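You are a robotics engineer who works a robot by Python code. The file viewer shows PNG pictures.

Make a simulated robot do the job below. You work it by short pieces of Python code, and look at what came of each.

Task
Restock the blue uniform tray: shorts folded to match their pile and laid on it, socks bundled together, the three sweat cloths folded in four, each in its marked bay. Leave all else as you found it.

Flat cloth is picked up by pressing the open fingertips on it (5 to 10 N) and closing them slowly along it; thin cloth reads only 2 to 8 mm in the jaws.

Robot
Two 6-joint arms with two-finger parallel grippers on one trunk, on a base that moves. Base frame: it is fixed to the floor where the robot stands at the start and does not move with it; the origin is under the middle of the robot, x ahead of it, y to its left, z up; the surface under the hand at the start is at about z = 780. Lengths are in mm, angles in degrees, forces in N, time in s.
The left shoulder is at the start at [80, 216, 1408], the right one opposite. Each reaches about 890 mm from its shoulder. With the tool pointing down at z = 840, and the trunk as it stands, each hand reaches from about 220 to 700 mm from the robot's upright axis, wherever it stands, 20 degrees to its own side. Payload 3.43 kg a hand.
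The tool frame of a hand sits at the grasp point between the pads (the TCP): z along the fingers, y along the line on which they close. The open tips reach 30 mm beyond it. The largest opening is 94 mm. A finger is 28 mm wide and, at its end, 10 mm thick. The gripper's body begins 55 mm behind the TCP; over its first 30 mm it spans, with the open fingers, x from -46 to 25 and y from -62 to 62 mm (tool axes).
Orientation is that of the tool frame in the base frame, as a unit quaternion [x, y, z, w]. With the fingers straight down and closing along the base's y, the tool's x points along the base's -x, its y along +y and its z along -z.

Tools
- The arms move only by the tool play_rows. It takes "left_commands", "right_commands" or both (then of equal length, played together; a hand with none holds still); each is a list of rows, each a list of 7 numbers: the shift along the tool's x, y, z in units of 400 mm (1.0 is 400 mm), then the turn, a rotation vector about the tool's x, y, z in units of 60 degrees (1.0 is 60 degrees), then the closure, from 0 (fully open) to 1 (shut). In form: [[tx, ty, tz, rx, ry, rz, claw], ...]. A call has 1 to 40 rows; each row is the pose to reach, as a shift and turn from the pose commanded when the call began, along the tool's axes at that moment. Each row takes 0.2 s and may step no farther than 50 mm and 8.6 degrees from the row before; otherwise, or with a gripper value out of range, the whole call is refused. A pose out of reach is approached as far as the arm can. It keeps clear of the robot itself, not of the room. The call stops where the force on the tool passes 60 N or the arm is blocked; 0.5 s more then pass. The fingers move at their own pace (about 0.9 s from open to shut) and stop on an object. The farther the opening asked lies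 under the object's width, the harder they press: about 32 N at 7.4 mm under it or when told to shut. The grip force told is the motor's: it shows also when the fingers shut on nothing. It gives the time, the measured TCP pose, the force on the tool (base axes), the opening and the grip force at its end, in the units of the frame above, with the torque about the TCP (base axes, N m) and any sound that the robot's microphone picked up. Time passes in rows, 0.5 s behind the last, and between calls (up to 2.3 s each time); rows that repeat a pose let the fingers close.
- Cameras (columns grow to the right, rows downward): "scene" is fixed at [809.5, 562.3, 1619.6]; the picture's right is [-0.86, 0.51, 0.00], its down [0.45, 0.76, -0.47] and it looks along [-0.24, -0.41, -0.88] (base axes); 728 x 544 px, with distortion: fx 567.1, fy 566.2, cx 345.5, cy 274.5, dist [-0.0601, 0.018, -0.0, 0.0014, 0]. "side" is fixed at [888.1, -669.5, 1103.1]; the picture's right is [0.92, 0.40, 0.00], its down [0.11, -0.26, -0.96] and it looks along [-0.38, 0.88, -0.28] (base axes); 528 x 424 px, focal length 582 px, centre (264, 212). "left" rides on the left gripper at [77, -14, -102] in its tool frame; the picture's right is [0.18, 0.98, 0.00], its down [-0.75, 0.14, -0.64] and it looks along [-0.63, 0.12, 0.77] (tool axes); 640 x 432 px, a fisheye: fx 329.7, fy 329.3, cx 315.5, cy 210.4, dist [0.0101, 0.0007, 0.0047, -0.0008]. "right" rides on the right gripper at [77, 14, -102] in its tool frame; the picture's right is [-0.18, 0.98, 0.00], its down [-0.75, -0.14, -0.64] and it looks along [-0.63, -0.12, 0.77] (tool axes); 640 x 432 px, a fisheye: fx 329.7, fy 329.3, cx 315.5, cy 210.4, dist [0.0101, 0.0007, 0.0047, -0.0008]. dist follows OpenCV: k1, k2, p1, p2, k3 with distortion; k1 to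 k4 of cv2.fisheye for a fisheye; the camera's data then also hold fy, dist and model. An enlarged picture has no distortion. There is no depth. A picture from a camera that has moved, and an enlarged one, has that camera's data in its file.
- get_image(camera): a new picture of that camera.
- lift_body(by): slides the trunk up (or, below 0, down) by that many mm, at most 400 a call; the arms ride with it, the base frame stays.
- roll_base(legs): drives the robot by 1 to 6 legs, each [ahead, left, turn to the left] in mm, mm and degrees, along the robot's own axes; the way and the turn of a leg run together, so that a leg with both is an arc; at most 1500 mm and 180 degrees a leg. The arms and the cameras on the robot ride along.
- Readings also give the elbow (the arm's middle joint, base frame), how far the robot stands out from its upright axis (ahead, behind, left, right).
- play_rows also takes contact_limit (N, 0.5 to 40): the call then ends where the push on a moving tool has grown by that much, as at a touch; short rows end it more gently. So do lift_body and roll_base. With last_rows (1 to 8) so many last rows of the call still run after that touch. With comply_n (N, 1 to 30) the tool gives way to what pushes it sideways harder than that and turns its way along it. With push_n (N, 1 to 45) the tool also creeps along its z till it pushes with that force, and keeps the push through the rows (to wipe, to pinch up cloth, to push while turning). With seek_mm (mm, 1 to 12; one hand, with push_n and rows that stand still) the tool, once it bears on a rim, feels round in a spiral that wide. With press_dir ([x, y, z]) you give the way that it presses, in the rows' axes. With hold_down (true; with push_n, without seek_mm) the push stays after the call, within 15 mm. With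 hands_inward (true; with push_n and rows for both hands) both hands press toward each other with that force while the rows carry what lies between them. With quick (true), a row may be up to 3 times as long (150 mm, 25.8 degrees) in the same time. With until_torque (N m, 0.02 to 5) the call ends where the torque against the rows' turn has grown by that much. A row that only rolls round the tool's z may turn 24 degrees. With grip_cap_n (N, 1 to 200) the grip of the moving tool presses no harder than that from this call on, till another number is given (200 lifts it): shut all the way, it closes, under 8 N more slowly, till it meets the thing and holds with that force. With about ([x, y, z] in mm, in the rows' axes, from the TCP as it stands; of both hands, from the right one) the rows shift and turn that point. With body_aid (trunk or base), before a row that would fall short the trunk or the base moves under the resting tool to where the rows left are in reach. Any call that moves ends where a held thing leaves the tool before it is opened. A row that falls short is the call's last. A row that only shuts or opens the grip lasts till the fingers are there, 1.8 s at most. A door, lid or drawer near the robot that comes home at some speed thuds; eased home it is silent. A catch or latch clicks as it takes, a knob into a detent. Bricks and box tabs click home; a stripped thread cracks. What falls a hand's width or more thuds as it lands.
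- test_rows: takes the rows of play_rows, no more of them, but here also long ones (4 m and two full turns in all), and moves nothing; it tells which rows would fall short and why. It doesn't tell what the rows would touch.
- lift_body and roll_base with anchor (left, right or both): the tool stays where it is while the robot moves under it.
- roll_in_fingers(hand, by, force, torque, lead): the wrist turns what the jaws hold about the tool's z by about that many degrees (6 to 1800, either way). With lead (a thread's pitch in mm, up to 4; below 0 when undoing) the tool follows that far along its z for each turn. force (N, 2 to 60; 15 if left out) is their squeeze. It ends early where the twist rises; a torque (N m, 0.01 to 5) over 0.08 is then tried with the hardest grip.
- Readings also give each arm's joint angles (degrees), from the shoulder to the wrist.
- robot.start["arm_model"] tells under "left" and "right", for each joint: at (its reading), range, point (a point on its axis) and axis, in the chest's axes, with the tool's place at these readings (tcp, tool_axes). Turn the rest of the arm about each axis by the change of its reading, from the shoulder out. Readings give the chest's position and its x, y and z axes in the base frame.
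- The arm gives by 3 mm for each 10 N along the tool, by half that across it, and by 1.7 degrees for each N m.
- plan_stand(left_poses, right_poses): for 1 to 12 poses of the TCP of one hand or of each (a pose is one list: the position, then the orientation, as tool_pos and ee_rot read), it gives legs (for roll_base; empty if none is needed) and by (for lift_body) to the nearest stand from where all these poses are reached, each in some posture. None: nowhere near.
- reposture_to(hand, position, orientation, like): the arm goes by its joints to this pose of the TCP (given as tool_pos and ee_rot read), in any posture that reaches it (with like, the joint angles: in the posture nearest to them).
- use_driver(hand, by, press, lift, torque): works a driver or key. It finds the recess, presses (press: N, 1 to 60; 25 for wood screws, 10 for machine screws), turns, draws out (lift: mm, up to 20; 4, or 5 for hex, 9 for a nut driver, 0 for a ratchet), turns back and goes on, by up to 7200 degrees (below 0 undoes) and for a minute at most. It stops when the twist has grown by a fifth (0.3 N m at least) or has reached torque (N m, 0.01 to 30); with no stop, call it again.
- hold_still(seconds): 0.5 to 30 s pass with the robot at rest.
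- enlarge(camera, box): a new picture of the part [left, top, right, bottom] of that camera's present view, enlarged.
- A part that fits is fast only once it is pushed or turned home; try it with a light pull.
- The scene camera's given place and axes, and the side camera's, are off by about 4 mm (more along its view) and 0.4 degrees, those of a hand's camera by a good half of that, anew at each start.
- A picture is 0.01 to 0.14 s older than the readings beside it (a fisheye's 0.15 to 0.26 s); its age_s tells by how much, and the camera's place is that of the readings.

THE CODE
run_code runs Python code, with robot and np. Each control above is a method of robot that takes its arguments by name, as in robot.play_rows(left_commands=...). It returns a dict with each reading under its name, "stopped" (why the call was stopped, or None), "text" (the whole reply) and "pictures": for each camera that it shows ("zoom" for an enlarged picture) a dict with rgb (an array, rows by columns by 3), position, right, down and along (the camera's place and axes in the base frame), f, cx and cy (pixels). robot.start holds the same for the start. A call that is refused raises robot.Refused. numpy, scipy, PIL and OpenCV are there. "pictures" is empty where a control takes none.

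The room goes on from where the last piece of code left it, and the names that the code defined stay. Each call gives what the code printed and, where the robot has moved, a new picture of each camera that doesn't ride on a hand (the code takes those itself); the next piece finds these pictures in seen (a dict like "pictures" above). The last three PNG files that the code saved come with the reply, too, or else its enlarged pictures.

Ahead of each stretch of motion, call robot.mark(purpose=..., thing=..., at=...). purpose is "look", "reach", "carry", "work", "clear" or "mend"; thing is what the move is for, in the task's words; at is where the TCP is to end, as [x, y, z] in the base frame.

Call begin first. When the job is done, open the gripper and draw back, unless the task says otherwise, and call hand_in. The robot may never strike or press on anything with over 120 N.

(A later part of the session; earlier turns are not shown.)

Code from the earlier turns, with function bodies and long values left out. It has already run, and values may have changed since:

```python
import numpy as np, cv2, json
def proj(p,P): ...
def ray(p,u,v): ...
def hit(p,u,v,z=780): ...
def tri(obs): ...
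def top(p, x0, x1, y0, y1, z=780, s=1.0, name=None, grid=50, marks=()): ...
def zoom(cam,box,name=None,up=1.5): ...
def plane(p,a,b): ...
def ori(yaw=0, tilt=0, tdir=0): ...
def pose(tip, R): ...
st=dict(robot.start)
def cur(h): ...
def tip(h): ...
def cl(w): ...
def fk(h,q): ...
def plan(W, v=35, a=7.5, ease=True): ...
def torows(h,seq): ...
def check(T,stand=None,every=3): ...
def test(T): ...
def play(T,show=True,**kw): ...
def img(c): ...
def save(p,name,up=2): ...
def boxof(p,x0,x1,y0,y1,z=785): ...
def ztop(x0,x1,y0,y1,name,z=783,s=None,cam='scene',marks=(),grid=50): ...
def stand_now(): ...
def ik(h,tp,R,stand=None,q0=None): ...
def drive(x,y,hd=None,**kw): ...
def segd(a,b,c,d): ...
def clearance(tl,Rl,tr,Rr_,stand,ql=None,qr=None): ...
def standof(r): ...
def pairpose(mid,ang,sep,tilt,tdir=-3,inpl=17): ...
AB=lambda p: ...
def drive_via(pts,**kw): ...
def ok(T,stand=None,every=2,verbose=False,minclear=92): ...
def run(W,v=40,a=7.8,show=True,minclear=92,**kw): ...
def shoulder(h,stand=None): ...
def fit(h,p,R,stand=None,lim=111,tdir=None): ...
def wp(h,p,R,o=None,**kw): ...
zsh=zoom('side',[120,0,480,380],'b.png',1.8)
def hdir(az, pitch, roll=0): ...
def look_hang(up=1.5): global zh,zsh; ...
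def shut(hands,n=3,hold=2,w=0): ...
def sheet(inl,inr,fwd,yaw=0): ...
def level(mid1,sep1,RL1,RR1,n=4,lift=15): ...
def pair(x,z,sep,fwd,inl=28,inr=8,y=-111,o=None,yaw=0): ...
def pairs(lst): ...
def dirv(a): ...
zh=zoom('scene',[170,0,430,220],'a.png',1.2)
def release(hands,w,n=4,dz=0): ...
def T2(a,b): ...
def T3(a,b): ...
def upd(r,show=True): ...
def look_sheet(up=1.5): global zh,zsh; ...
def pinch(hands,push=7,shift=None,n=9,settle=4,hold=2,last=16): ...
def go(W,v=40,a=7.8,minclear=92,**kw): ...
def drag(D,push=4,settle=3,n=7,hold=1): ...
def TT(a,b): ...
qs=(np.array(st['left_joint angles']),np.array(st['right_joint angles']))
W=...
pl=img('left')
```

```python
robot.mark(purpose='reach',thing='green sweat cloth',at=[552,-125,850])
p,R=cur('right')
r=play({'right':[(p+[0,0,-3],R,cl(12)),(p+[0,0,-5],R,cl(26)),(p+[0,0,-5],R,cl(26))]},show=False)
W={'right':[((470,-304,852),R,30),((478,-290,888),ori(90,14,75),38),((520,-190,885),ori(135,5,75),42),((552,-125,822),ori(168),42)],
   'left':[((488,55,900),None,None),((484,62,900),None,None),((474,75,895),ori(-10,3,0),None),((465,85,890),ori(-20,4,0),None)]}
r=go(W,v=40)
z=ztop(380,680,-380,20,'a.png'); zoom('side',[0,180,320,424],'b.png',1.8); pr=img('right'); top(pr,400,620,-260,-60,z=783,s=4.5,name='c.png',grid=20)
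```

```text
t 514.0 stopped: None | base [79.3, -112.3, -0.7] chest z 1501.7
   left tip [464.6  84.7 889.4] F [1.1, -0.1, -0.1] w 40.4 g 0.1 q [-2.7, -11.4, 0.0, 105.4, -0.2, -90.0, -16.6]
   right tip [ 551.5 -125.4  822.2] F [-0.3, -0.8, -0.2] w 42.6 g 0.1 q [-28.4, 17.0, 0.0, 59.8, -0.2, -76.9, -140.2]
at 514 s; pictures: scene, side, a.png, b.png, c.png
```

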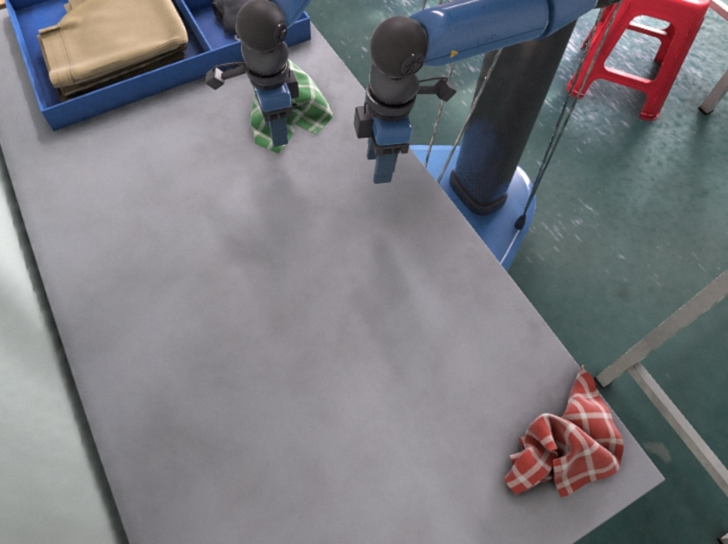

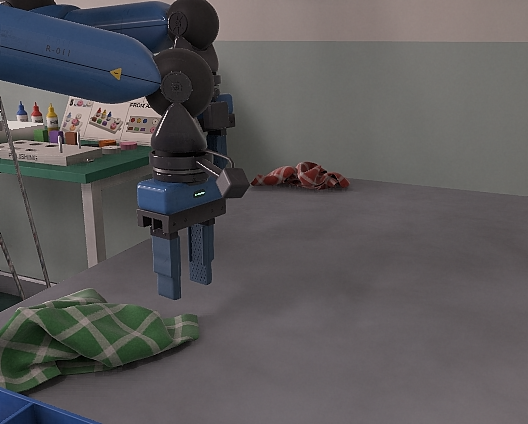

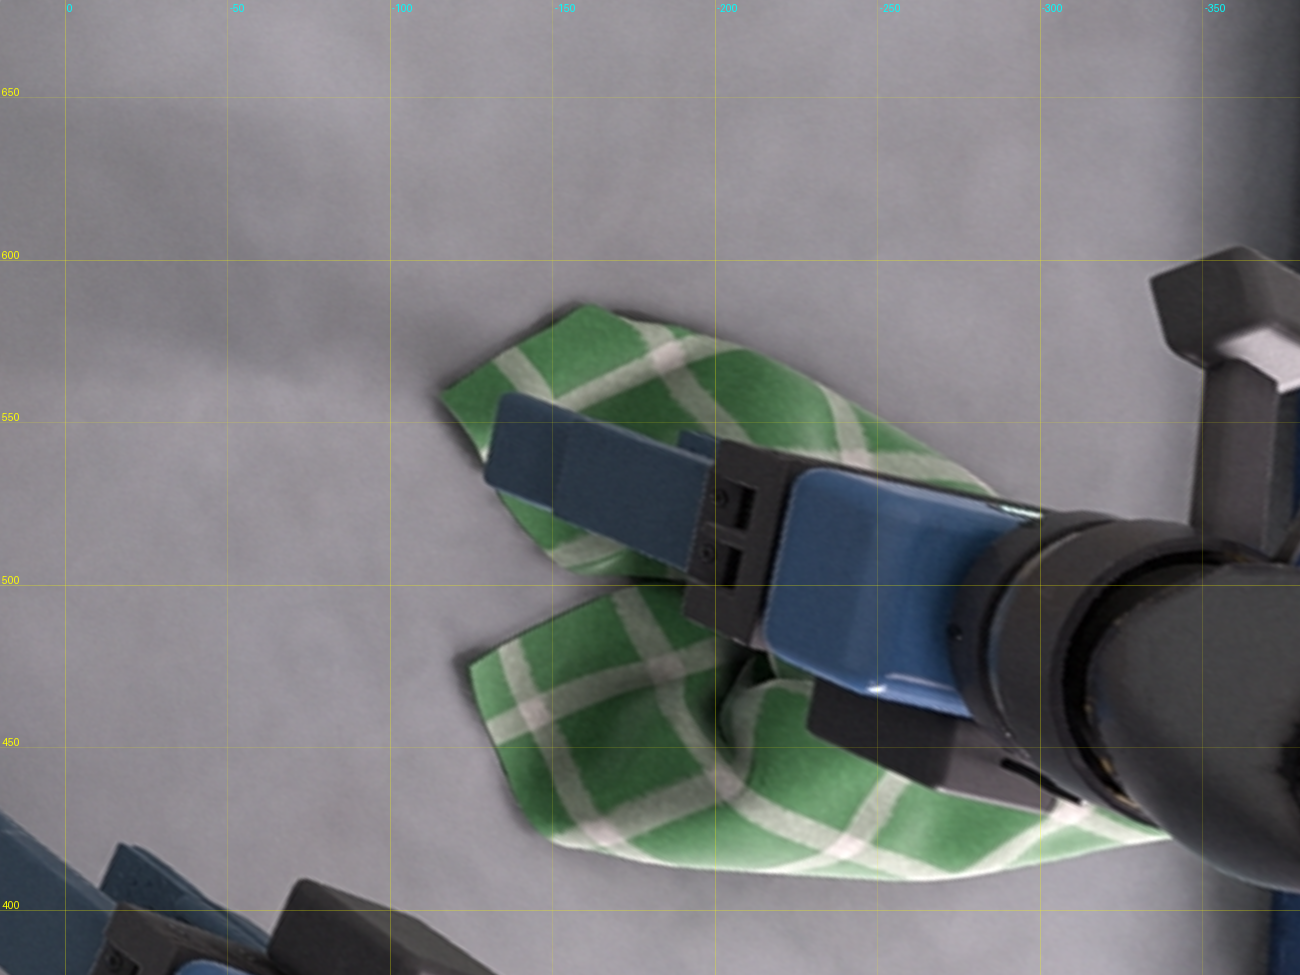

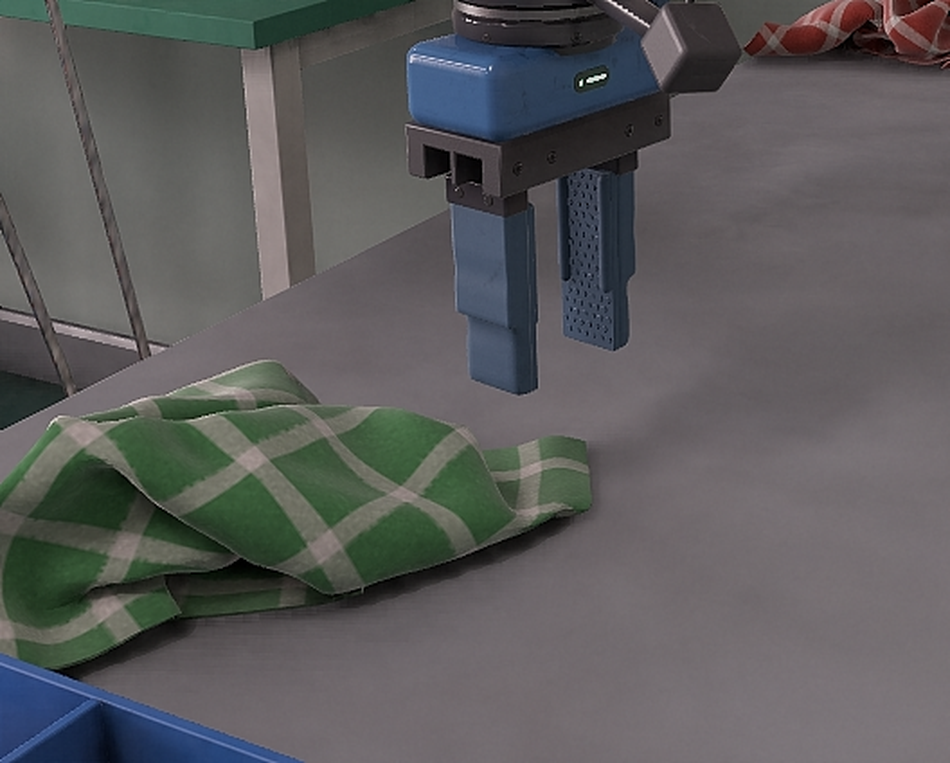

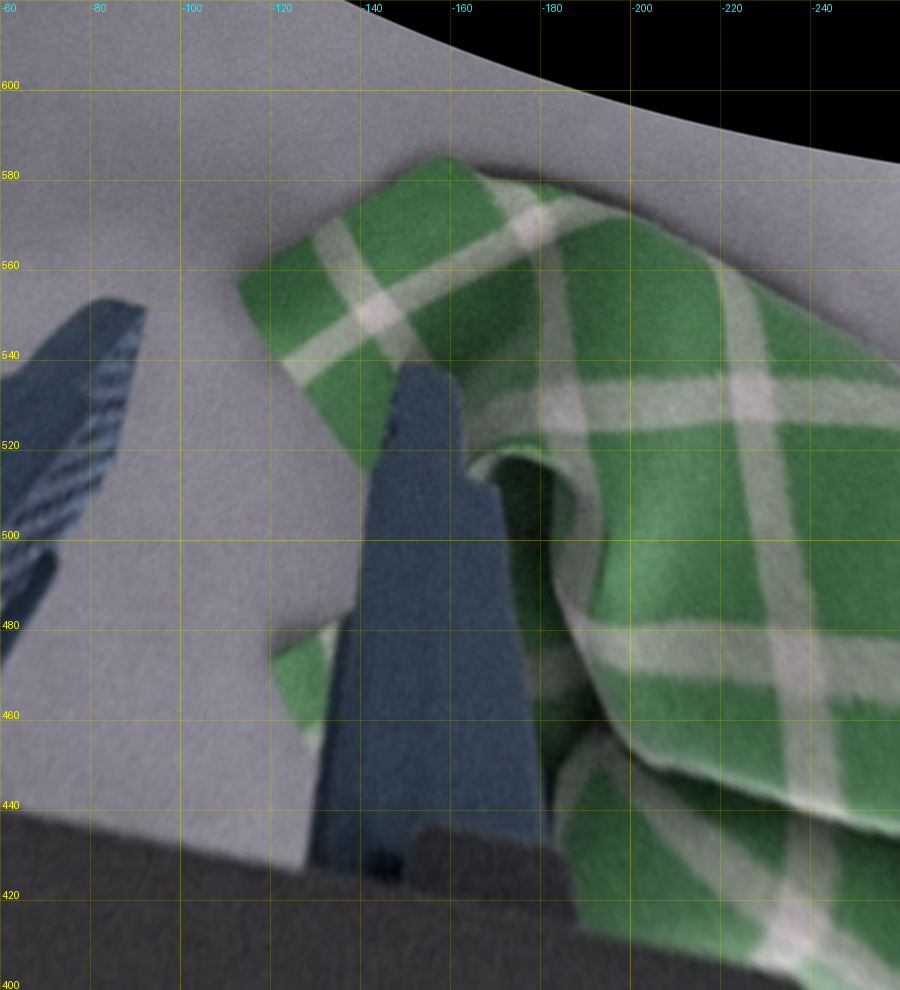

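```python
r=go({'right':[((554.3,-125,784.5),ori(168),42)]},v=18,show=False)
r=pinch(['right'],7,None,n=6,settle=3,hold=2,last=15)
zoom('right',[230,60,430,200],'a.png',1.0); zoom('side',[60,220,280,400],'b.png',1.5);
```

```text
t 520.0 stopped: None | base [79.3, -112.3, -0.7] chest z 1501.7
   left tip [464.6  84.7 889.5] F [-0.9, 0.2, -2.1] w 40.4 g 0.1 q [-2.7, -11.4, 0.0, 105.4, -0.2, -90.0, -16.5]
   right tip [ 555.6 -124.   781.6] F [-0.3, -1.2, 6.5] w 1.8 g 31.5 q [-28.2, 21.9, 0.0, 44.1, 0.0, -65.9, -140.4]
at 520 s; pictures: scene, side, a.png, b.png
```

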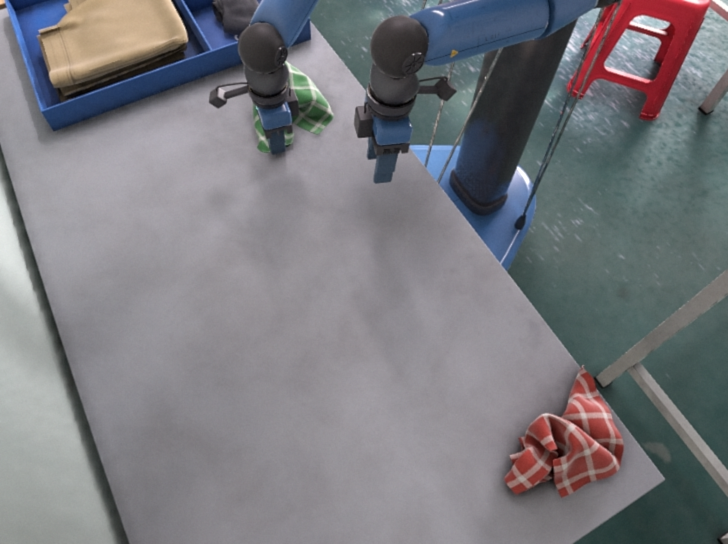

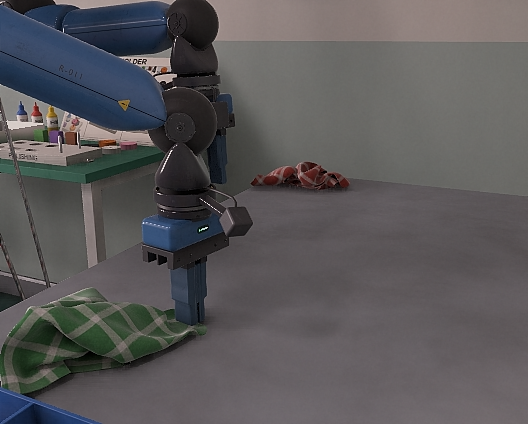

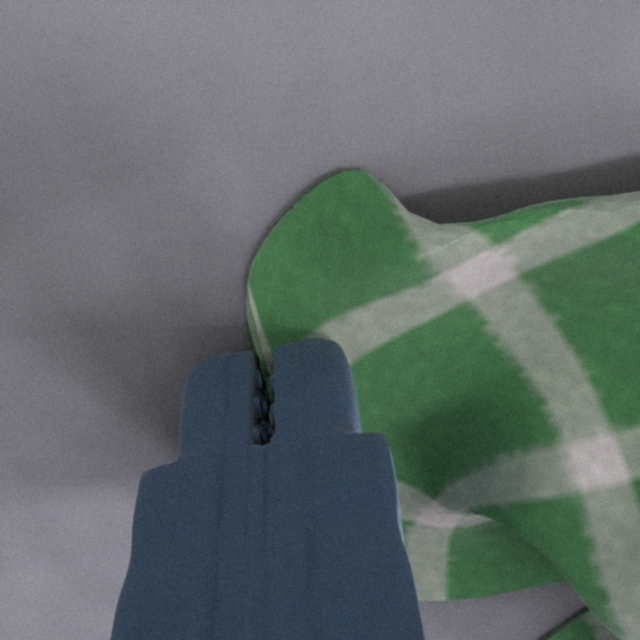

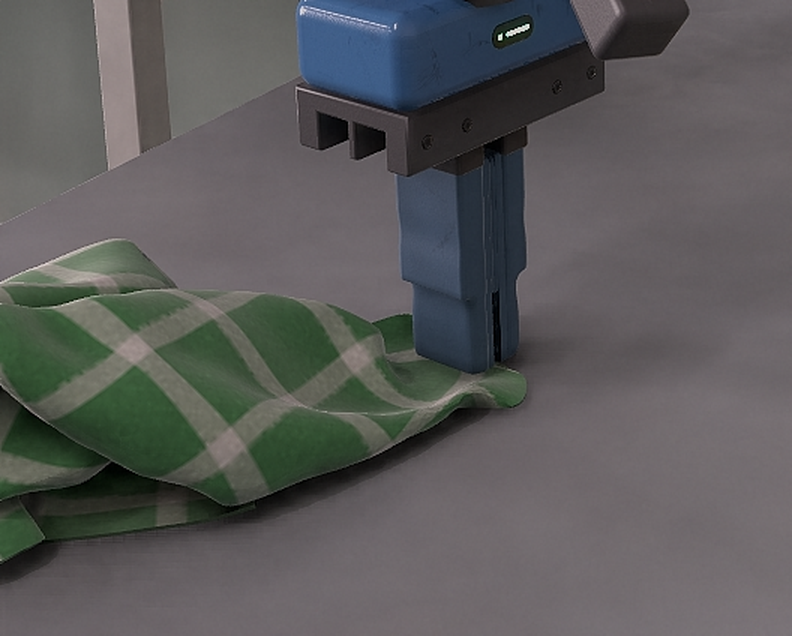

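```python
robot.mark(purpose='reach',thing='green sweat cloth',at=[470,-130,858])
W={'right':[((562,-140,822),ori(163),None),((576,-215,866),ori(140,5,90),None),((572,-290,868),ori(118,14,100),None)],
   'left':[((466,55,885),ori(-21,2,0),42),((468,-30,868),ori(-22),42),((470,-128,828),ori(-22),42)]}
r=go(W,v=30)
z=ztop(380,680,-380,20,'a.png'); zoom('side',[0,180,320,424],'b.png',1.8); pl=img('left'); top(pl,380,600,-260,-60,z=783,s=4.5,name='c.png',grid=20)
```

```text
t 522.4 stopped: None | base [79.3, -112.3, -0.7] chest z 1501.7
   left tip [ 470.2 -128.2  828.3] F [0.7, -0.9, 0.3] w 40.4 g 0.0 q [-36.4, 5.6, 0.0, 76.4, -0.2, -81.9, 15.0]
   right tip [ 571.6 -290.9  865.6] F [0.0, -0.6, -1.0] w 1.8 g 32.1 q [1.7, 11.3, 0.0, 74.5, 13.7, -89.0, -120.9]
at 522 s; pictures: scene, side, a.png, b.png, c.png
```

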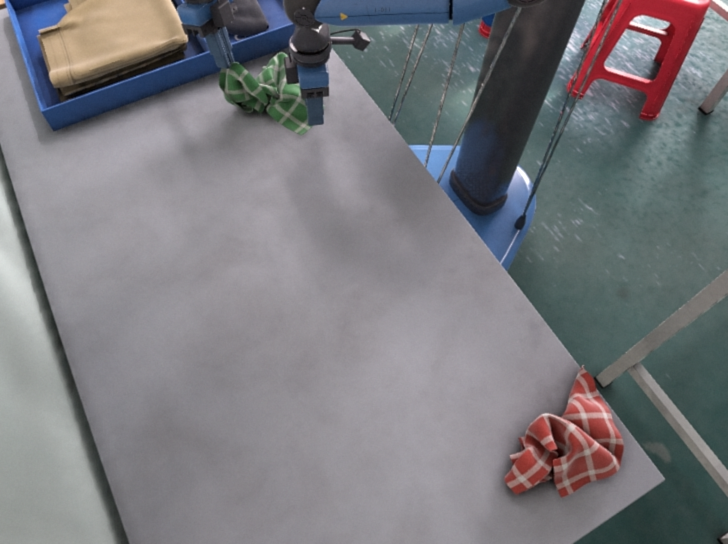

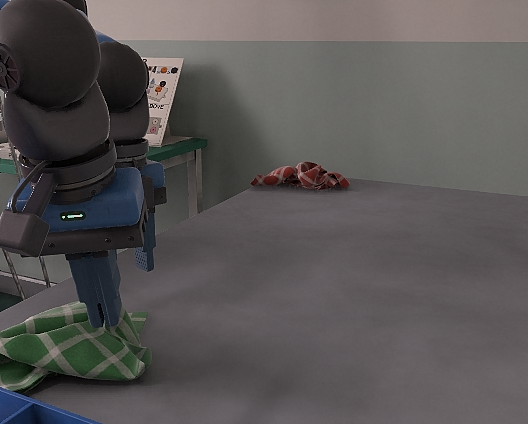

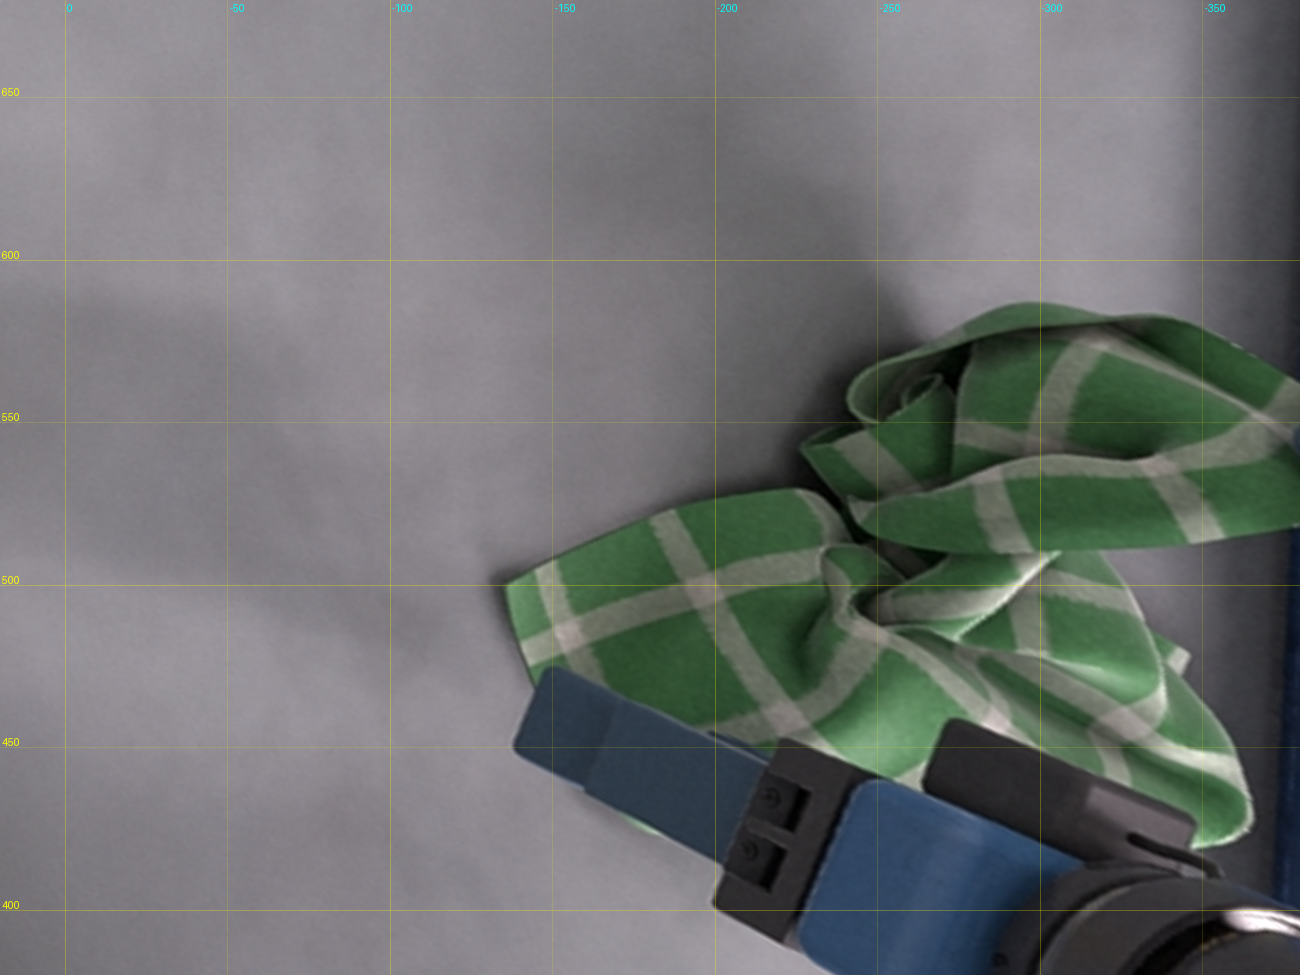

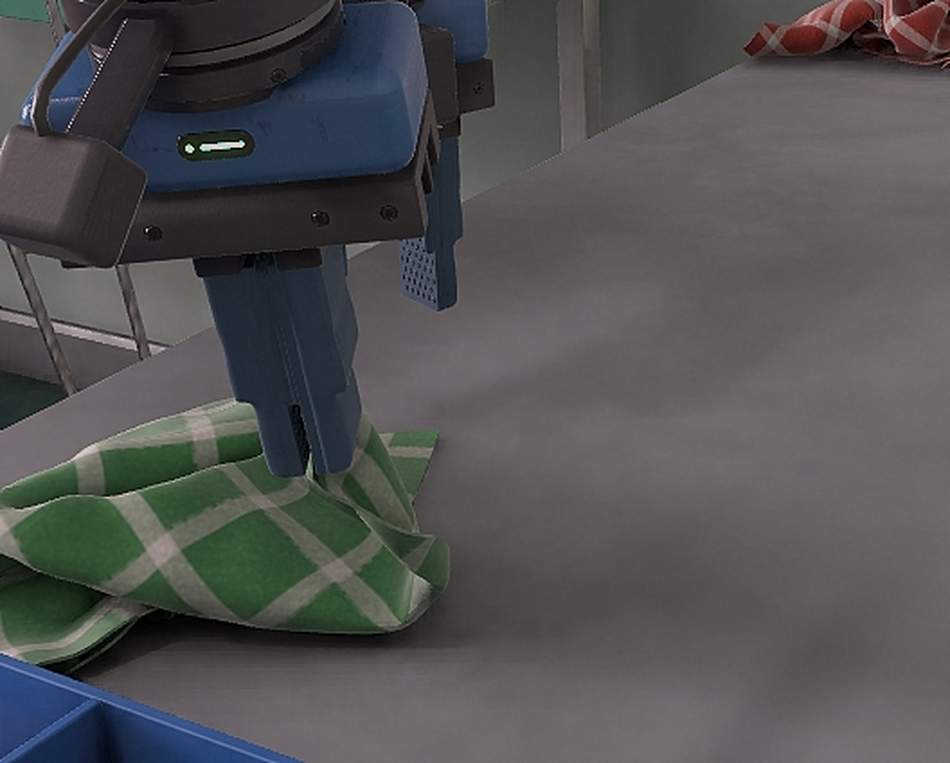

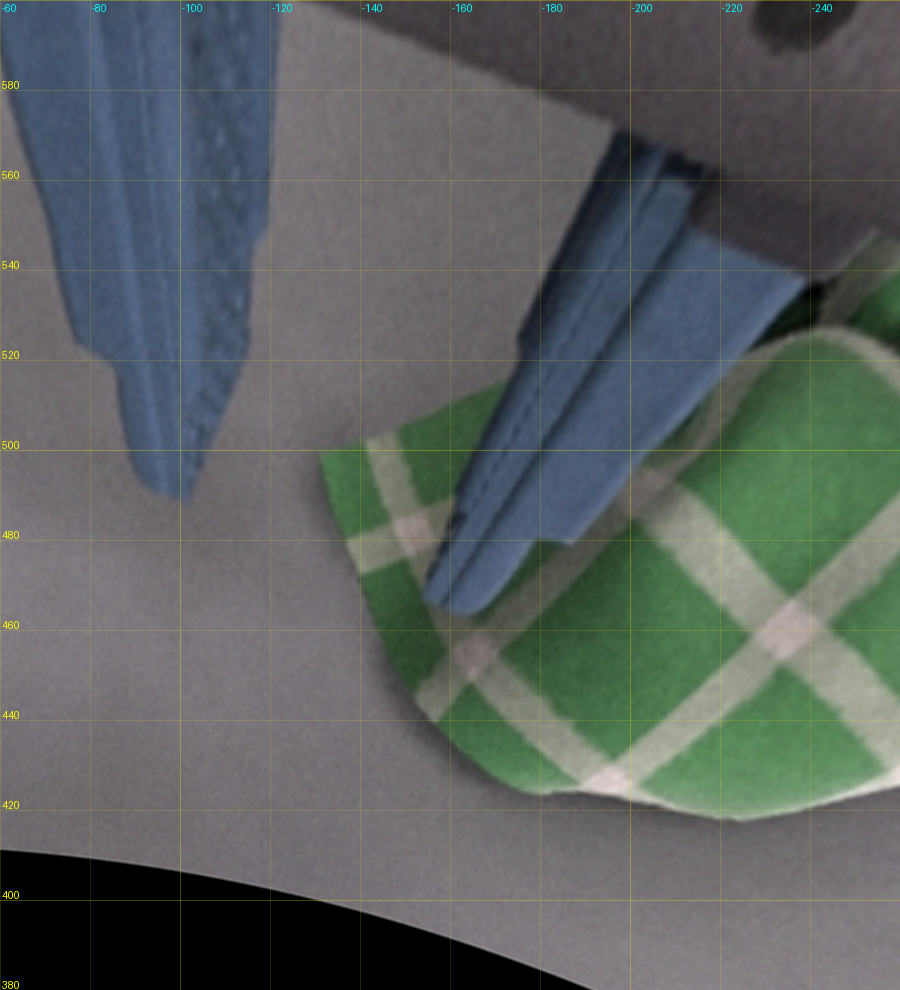

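```python
r=go({'left':[((490,-141,803),ori(-25),None),((493.3,-143.5,784.5),ori(-25),None)]},v=20,show=False)
r=pinch(['left'],7,None,n=6,settle=3,hold=2,last=15)
zoom('left',[210,60,410,200],'a.png',1.0); z=ztop(380,680,-380,20,'b.png')
```

```text
t 532.6 stopped: None | base [79.3, -112.3, -0.7] chest z 1501.7
   left tip [ 494.3 -144.4  781.2] F [1.1, -1.2, 6.9] w 2.4 g 31.8 q [-35.9, 14.0, 0.0, 56.1, 0.4, -69.8, 11.5]
   right tip [ 571.3 -291.   865.5] F [0.3, -0.7, -1.1] w 1.8 g 32.3 q [1.6, 11.4, 0.0, 74.4, 13.6, -89.0, -121.0]
at 533 s; pictures: scene, side, a.png, b.png
```

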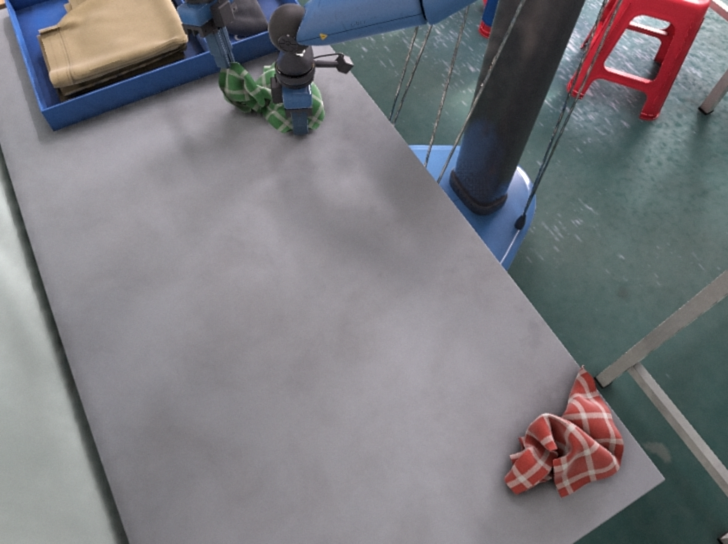

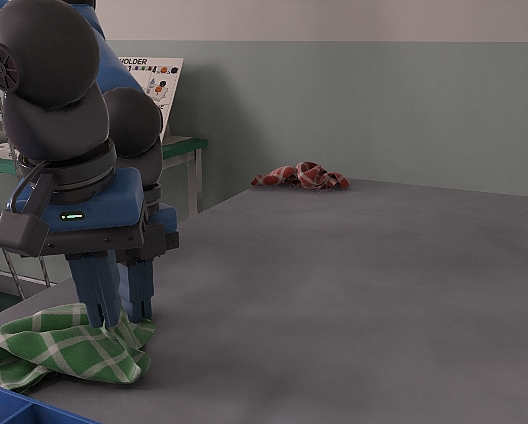

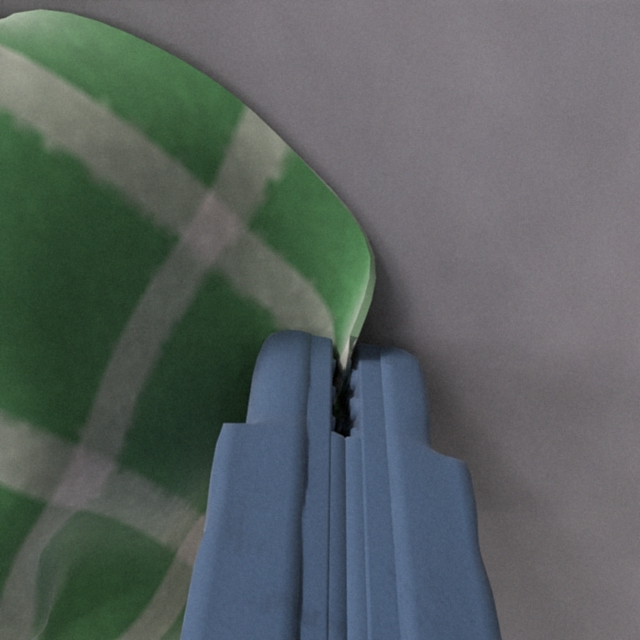

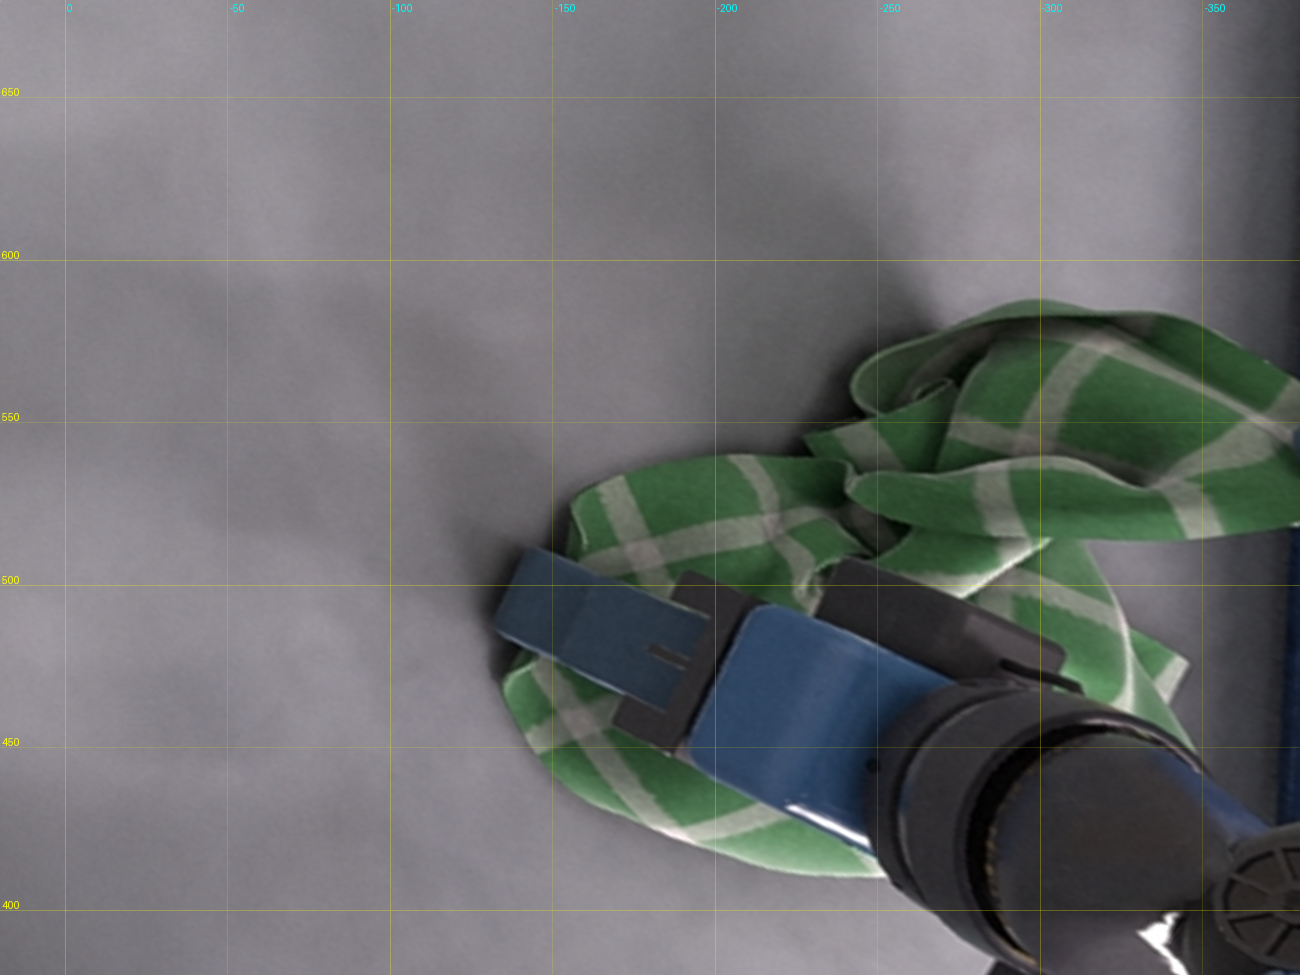

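```python
robot.mark(purpose='work',thing='green sweat cloth',at=[490,-245,1086])
RL_,RR_=sheet(26,26,22)
W=level((500,-115,1062),236,RL_,RR_,n=4,lift=25)
W['left'].insert(0,((494,-142,806),None,None)); W['right'].insert(0,((571,-291,876),None,None))
r=go(W,v=36)
look_sheet()
```

```text
t 535.7 stopped: None | base [79.3, -112.3, -0.7] chest z 1501.7
   left tip [ 499.4    2.  1059.7] F [-0.1, 0.4, -0.3] w 2.2 g 32.1 q [1.3, -12.7, 0.0, 130.6, 26.1, -95.5, -88.2]
   right tip [ 500.8 -233.2 1062.4] F [-0.8, -2.6, -1.0] w 1.8 g 32.0 q [0.9, -11.5, 0.0, 129.9, 27.1, -96.4, -88.1]
at 537 s; pictures: scene, side, a.png, b.png
```

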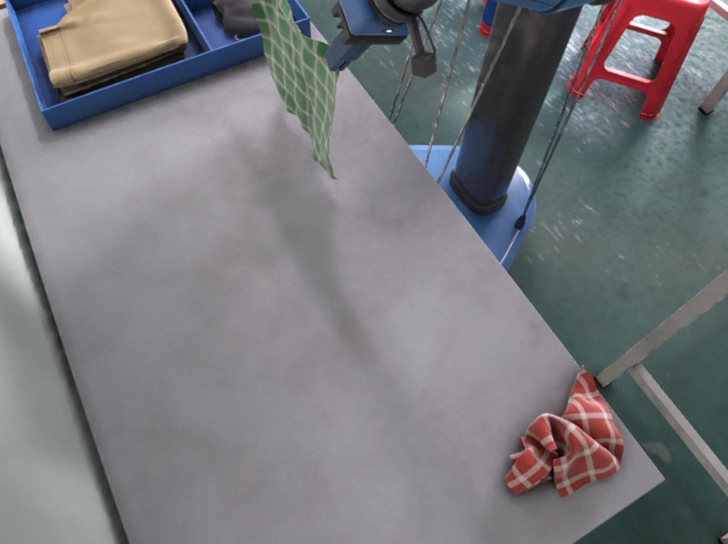

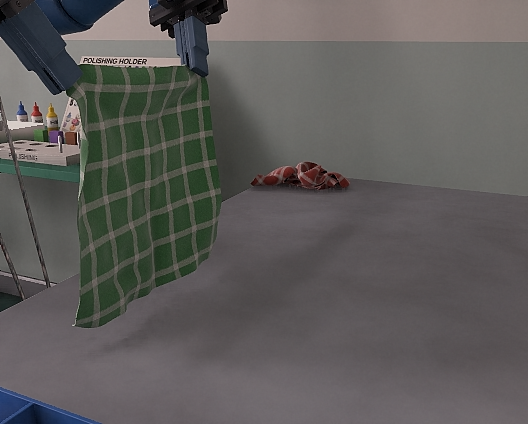

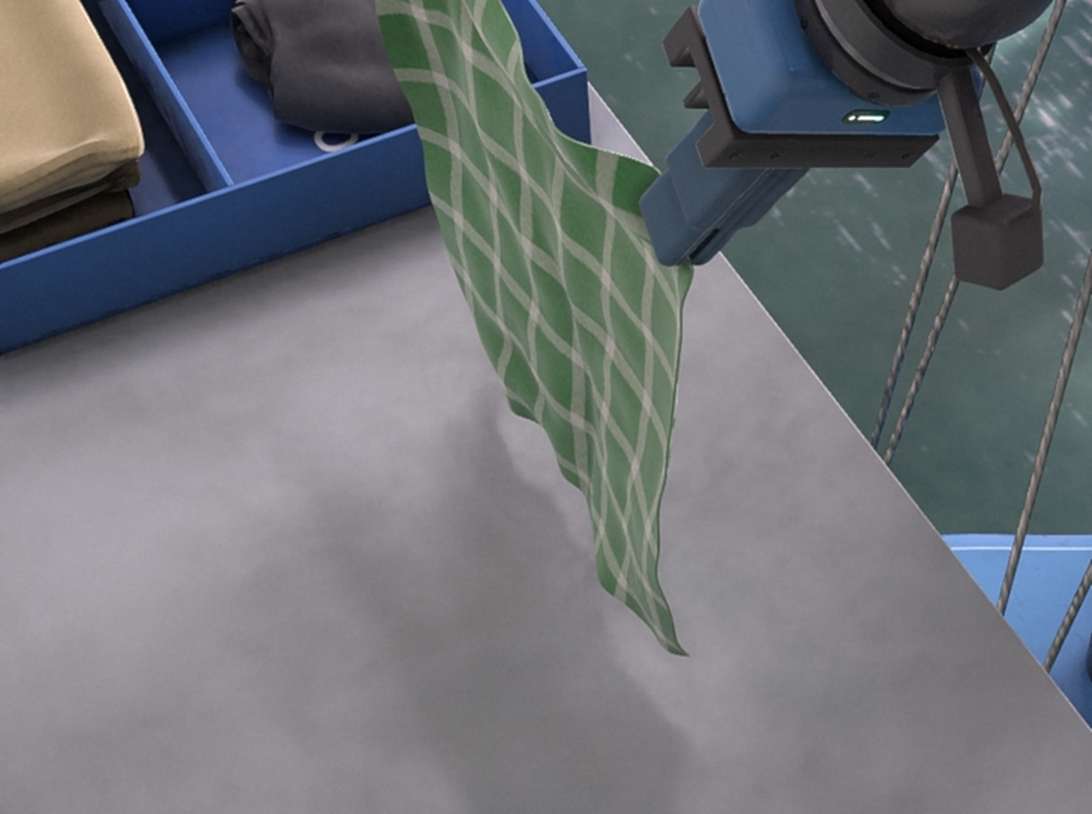

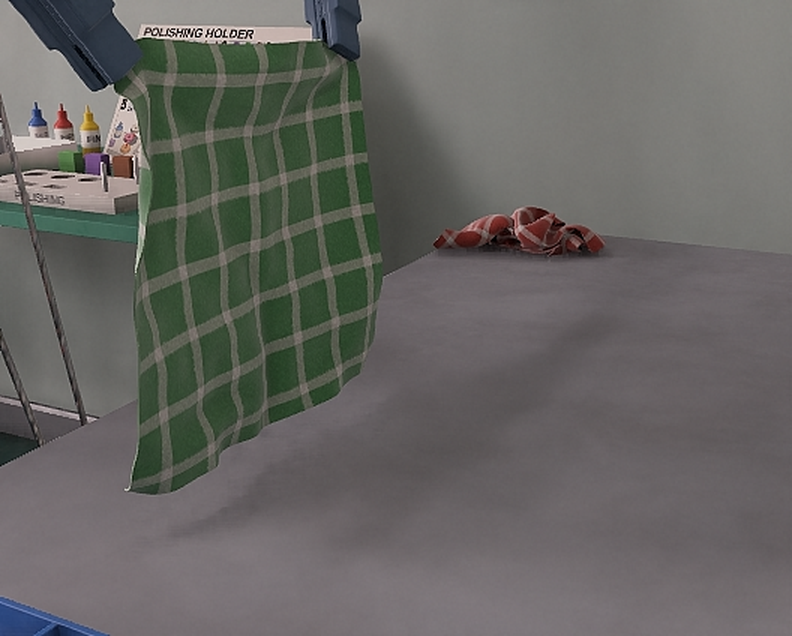

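```python
look_sheet(); pr=img('right'); save(pr,'c.png',1.4)
```

```text
at 537 s; pictures: a.png, b.png, c.png
```

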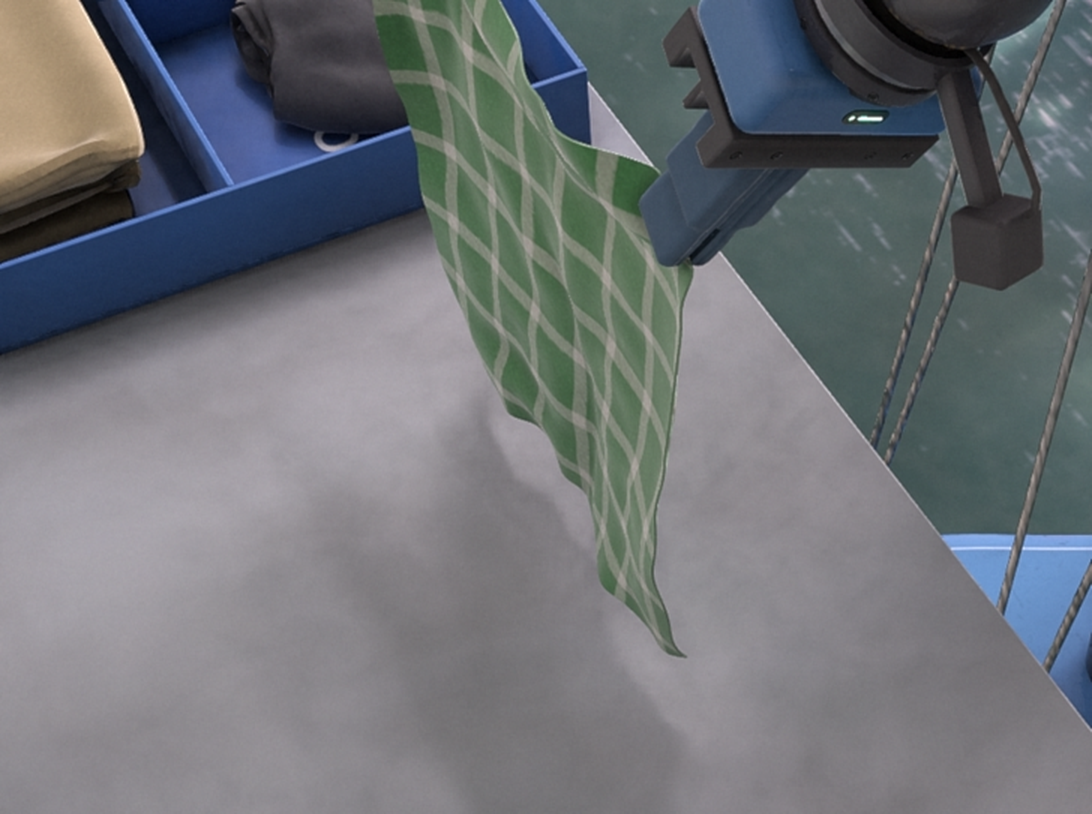

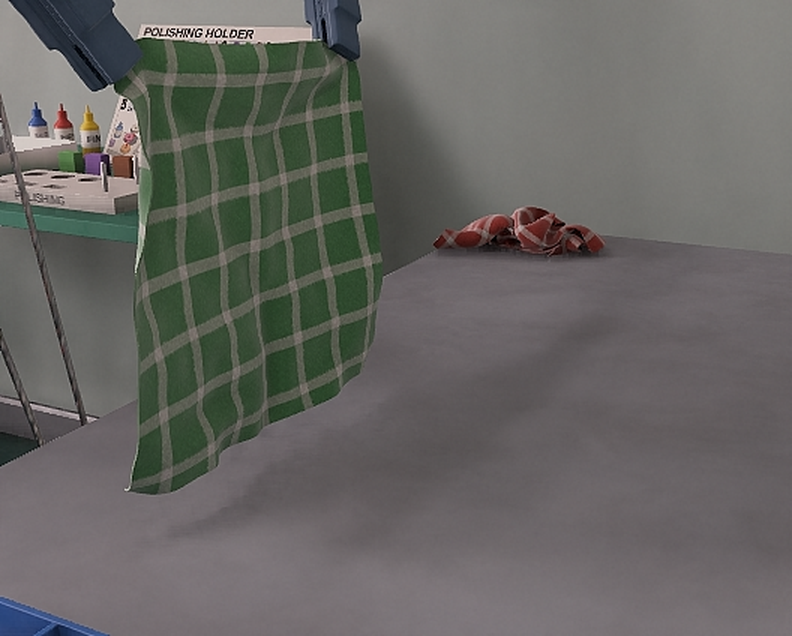

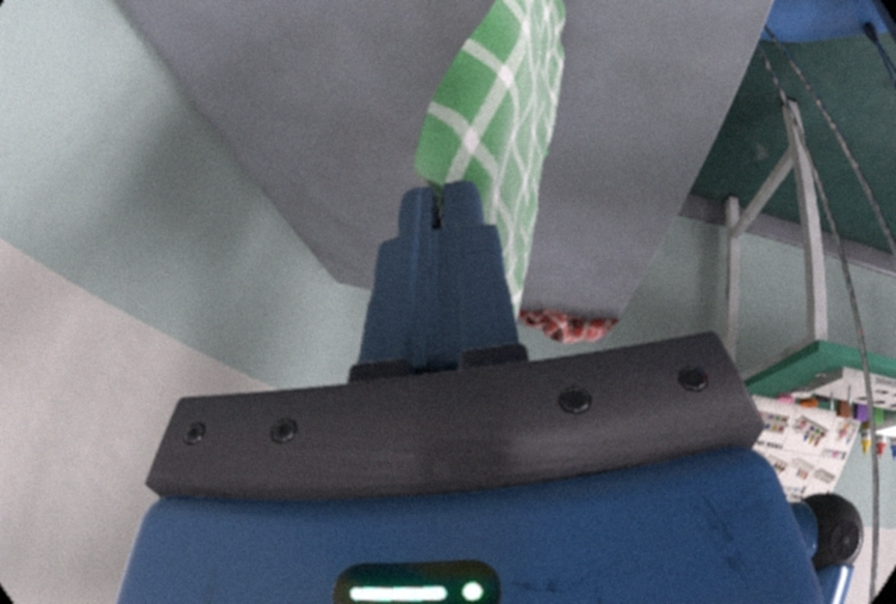

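```python
k=1.5
for a,b in [((686,657),(352,378)),((600,585),(340,394)),((512,415),(160,493)),((565,480),(245,440))]:
    print(tri([(zh,a[0]/k,a[1]/k),(zsh,b[0]/k,b[1]/k)]))
```

```text
(array([500.5,   7.8, 804.2]), [0.920472110439906, 0.9204721104399997])
(array([519.9, -46.8, 813.8]), [0.024211092097475385, 0.02421109209725117])
(array([ 485.1, -202.2,  790.7]), [10.756874578765473, 10.75687457876555])
(array([ 493.9, -129.4,  803.2]), [3.8151824993449313, 3.815182499344802])
at 537 s; pictures: none, as the robot has not moved
```

```python
zt=1036
W=pairs([((512,zt-2,243,20,26,26),dict(y=-115)),((558,zt-24,246,16,26,26),dict(y=-115)),((614,zt-66,246,14,26,26),dict(y=-115)),((680,zt-132,246,12,26,26),dict(y=-115))])
robot.mark(purpose='work',thing='green sweat cloth',at=[674,-251,930])
r=go(W,v=26)
z=ztop(440,740,-310,80,'a.png'); zs=zoom('side',[40,130,400,400],'b.png',1.8)
```

```text
t 539.8 stopped: None | base [79.4, -112.3, -0.7] chest z 1501.7
   left tip [679.5   8.  902.7] F [-1.6, -2.0, 0.6] w 2.2 g 32.5 q [1.8, 19.7, 0.0, 65.6, 27.1, -75.5, -98.5]
   right tip [ 680.2 -238.2  904. ] F [-0.6, 0.1, 1.2] w 1.8 g 31.7 q [0.6, 20.8, 0.0, 64.2, 27.0, -75.4, -99.0]
at 540 s; pictures: scene, side, a.png, b.png
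```

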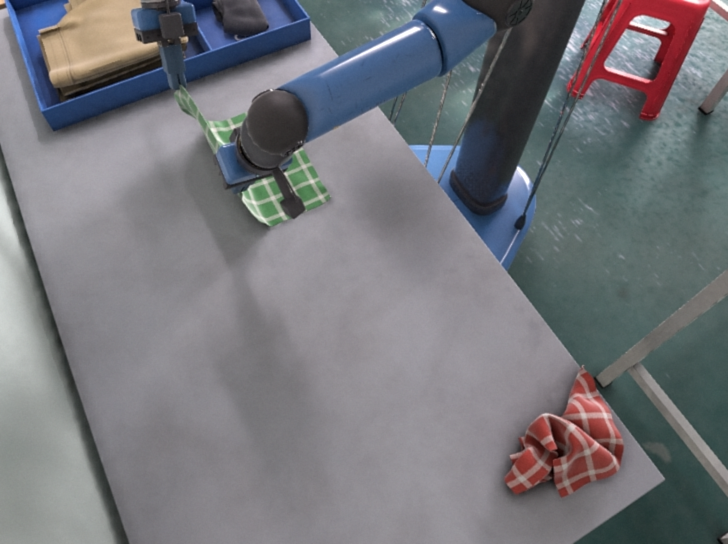

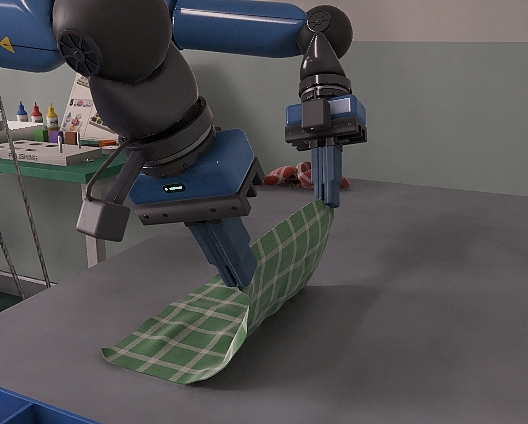

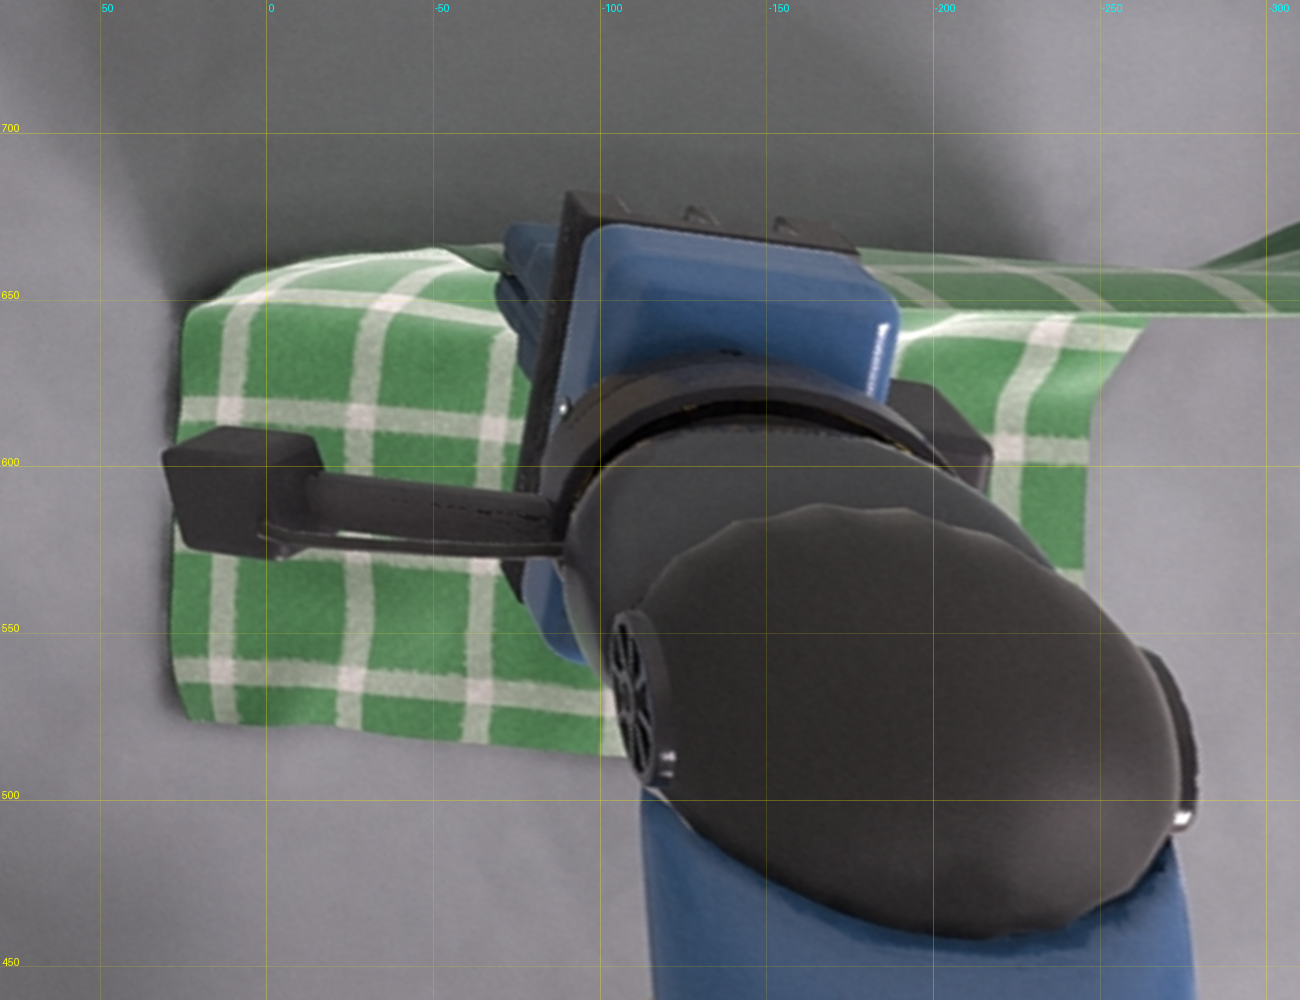

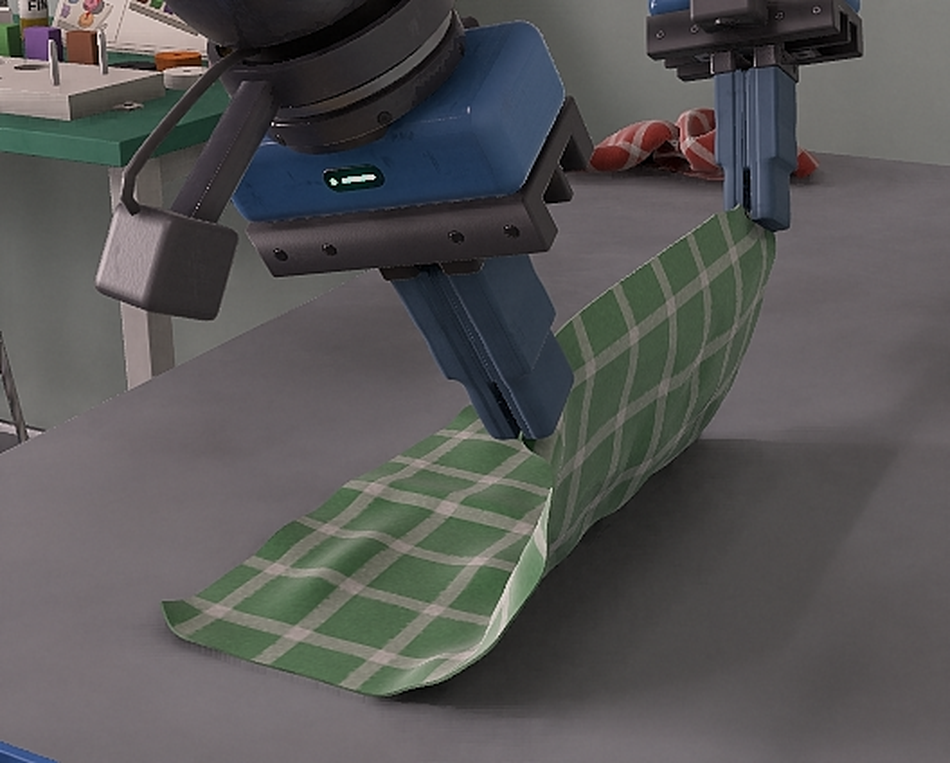

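```python
W=pairs([((640,897,246,18,26,26),dict(y=-111,yaw=-1)),((596,858,246,26,24,24),dict(y=-107,yaw=-2)),((560,818,246,30,22,22),dict(y=-104,yaw=-2.8)),((535,802,246,32,20,20),dict(y=-103,yaw=-2.8))])
robot.mark(purpose='work',thing='green sweat cloth',at=[514,-236,826])
r=go(W,v=26)
z=ztop(440,740,-310,80,'a.png'); zoom('side',[20,200,340,424],'b.png',1.8);
```

```text
t 542.1 stopped: None | base [79.3, -112.3, -0.7] chest z 1501.7
   left tip [540.1  19.7 803.3] F [1.2, 0.5, 2.3] w 2.2 g 31.8 q [1.6, -9.1, 0.0, 78.4, 32.7, -43.8, -118.6]
   right tip [ 529.  -225.   801.5] F [-1.8, -1.7, 0.5] w 1.6 g 32.5 q [-7.4, -11.0, 0.0, 79.5, 25.8, -36.8, -102.7]
at 542 s; pictures: scene, side, a.png, b.png
```

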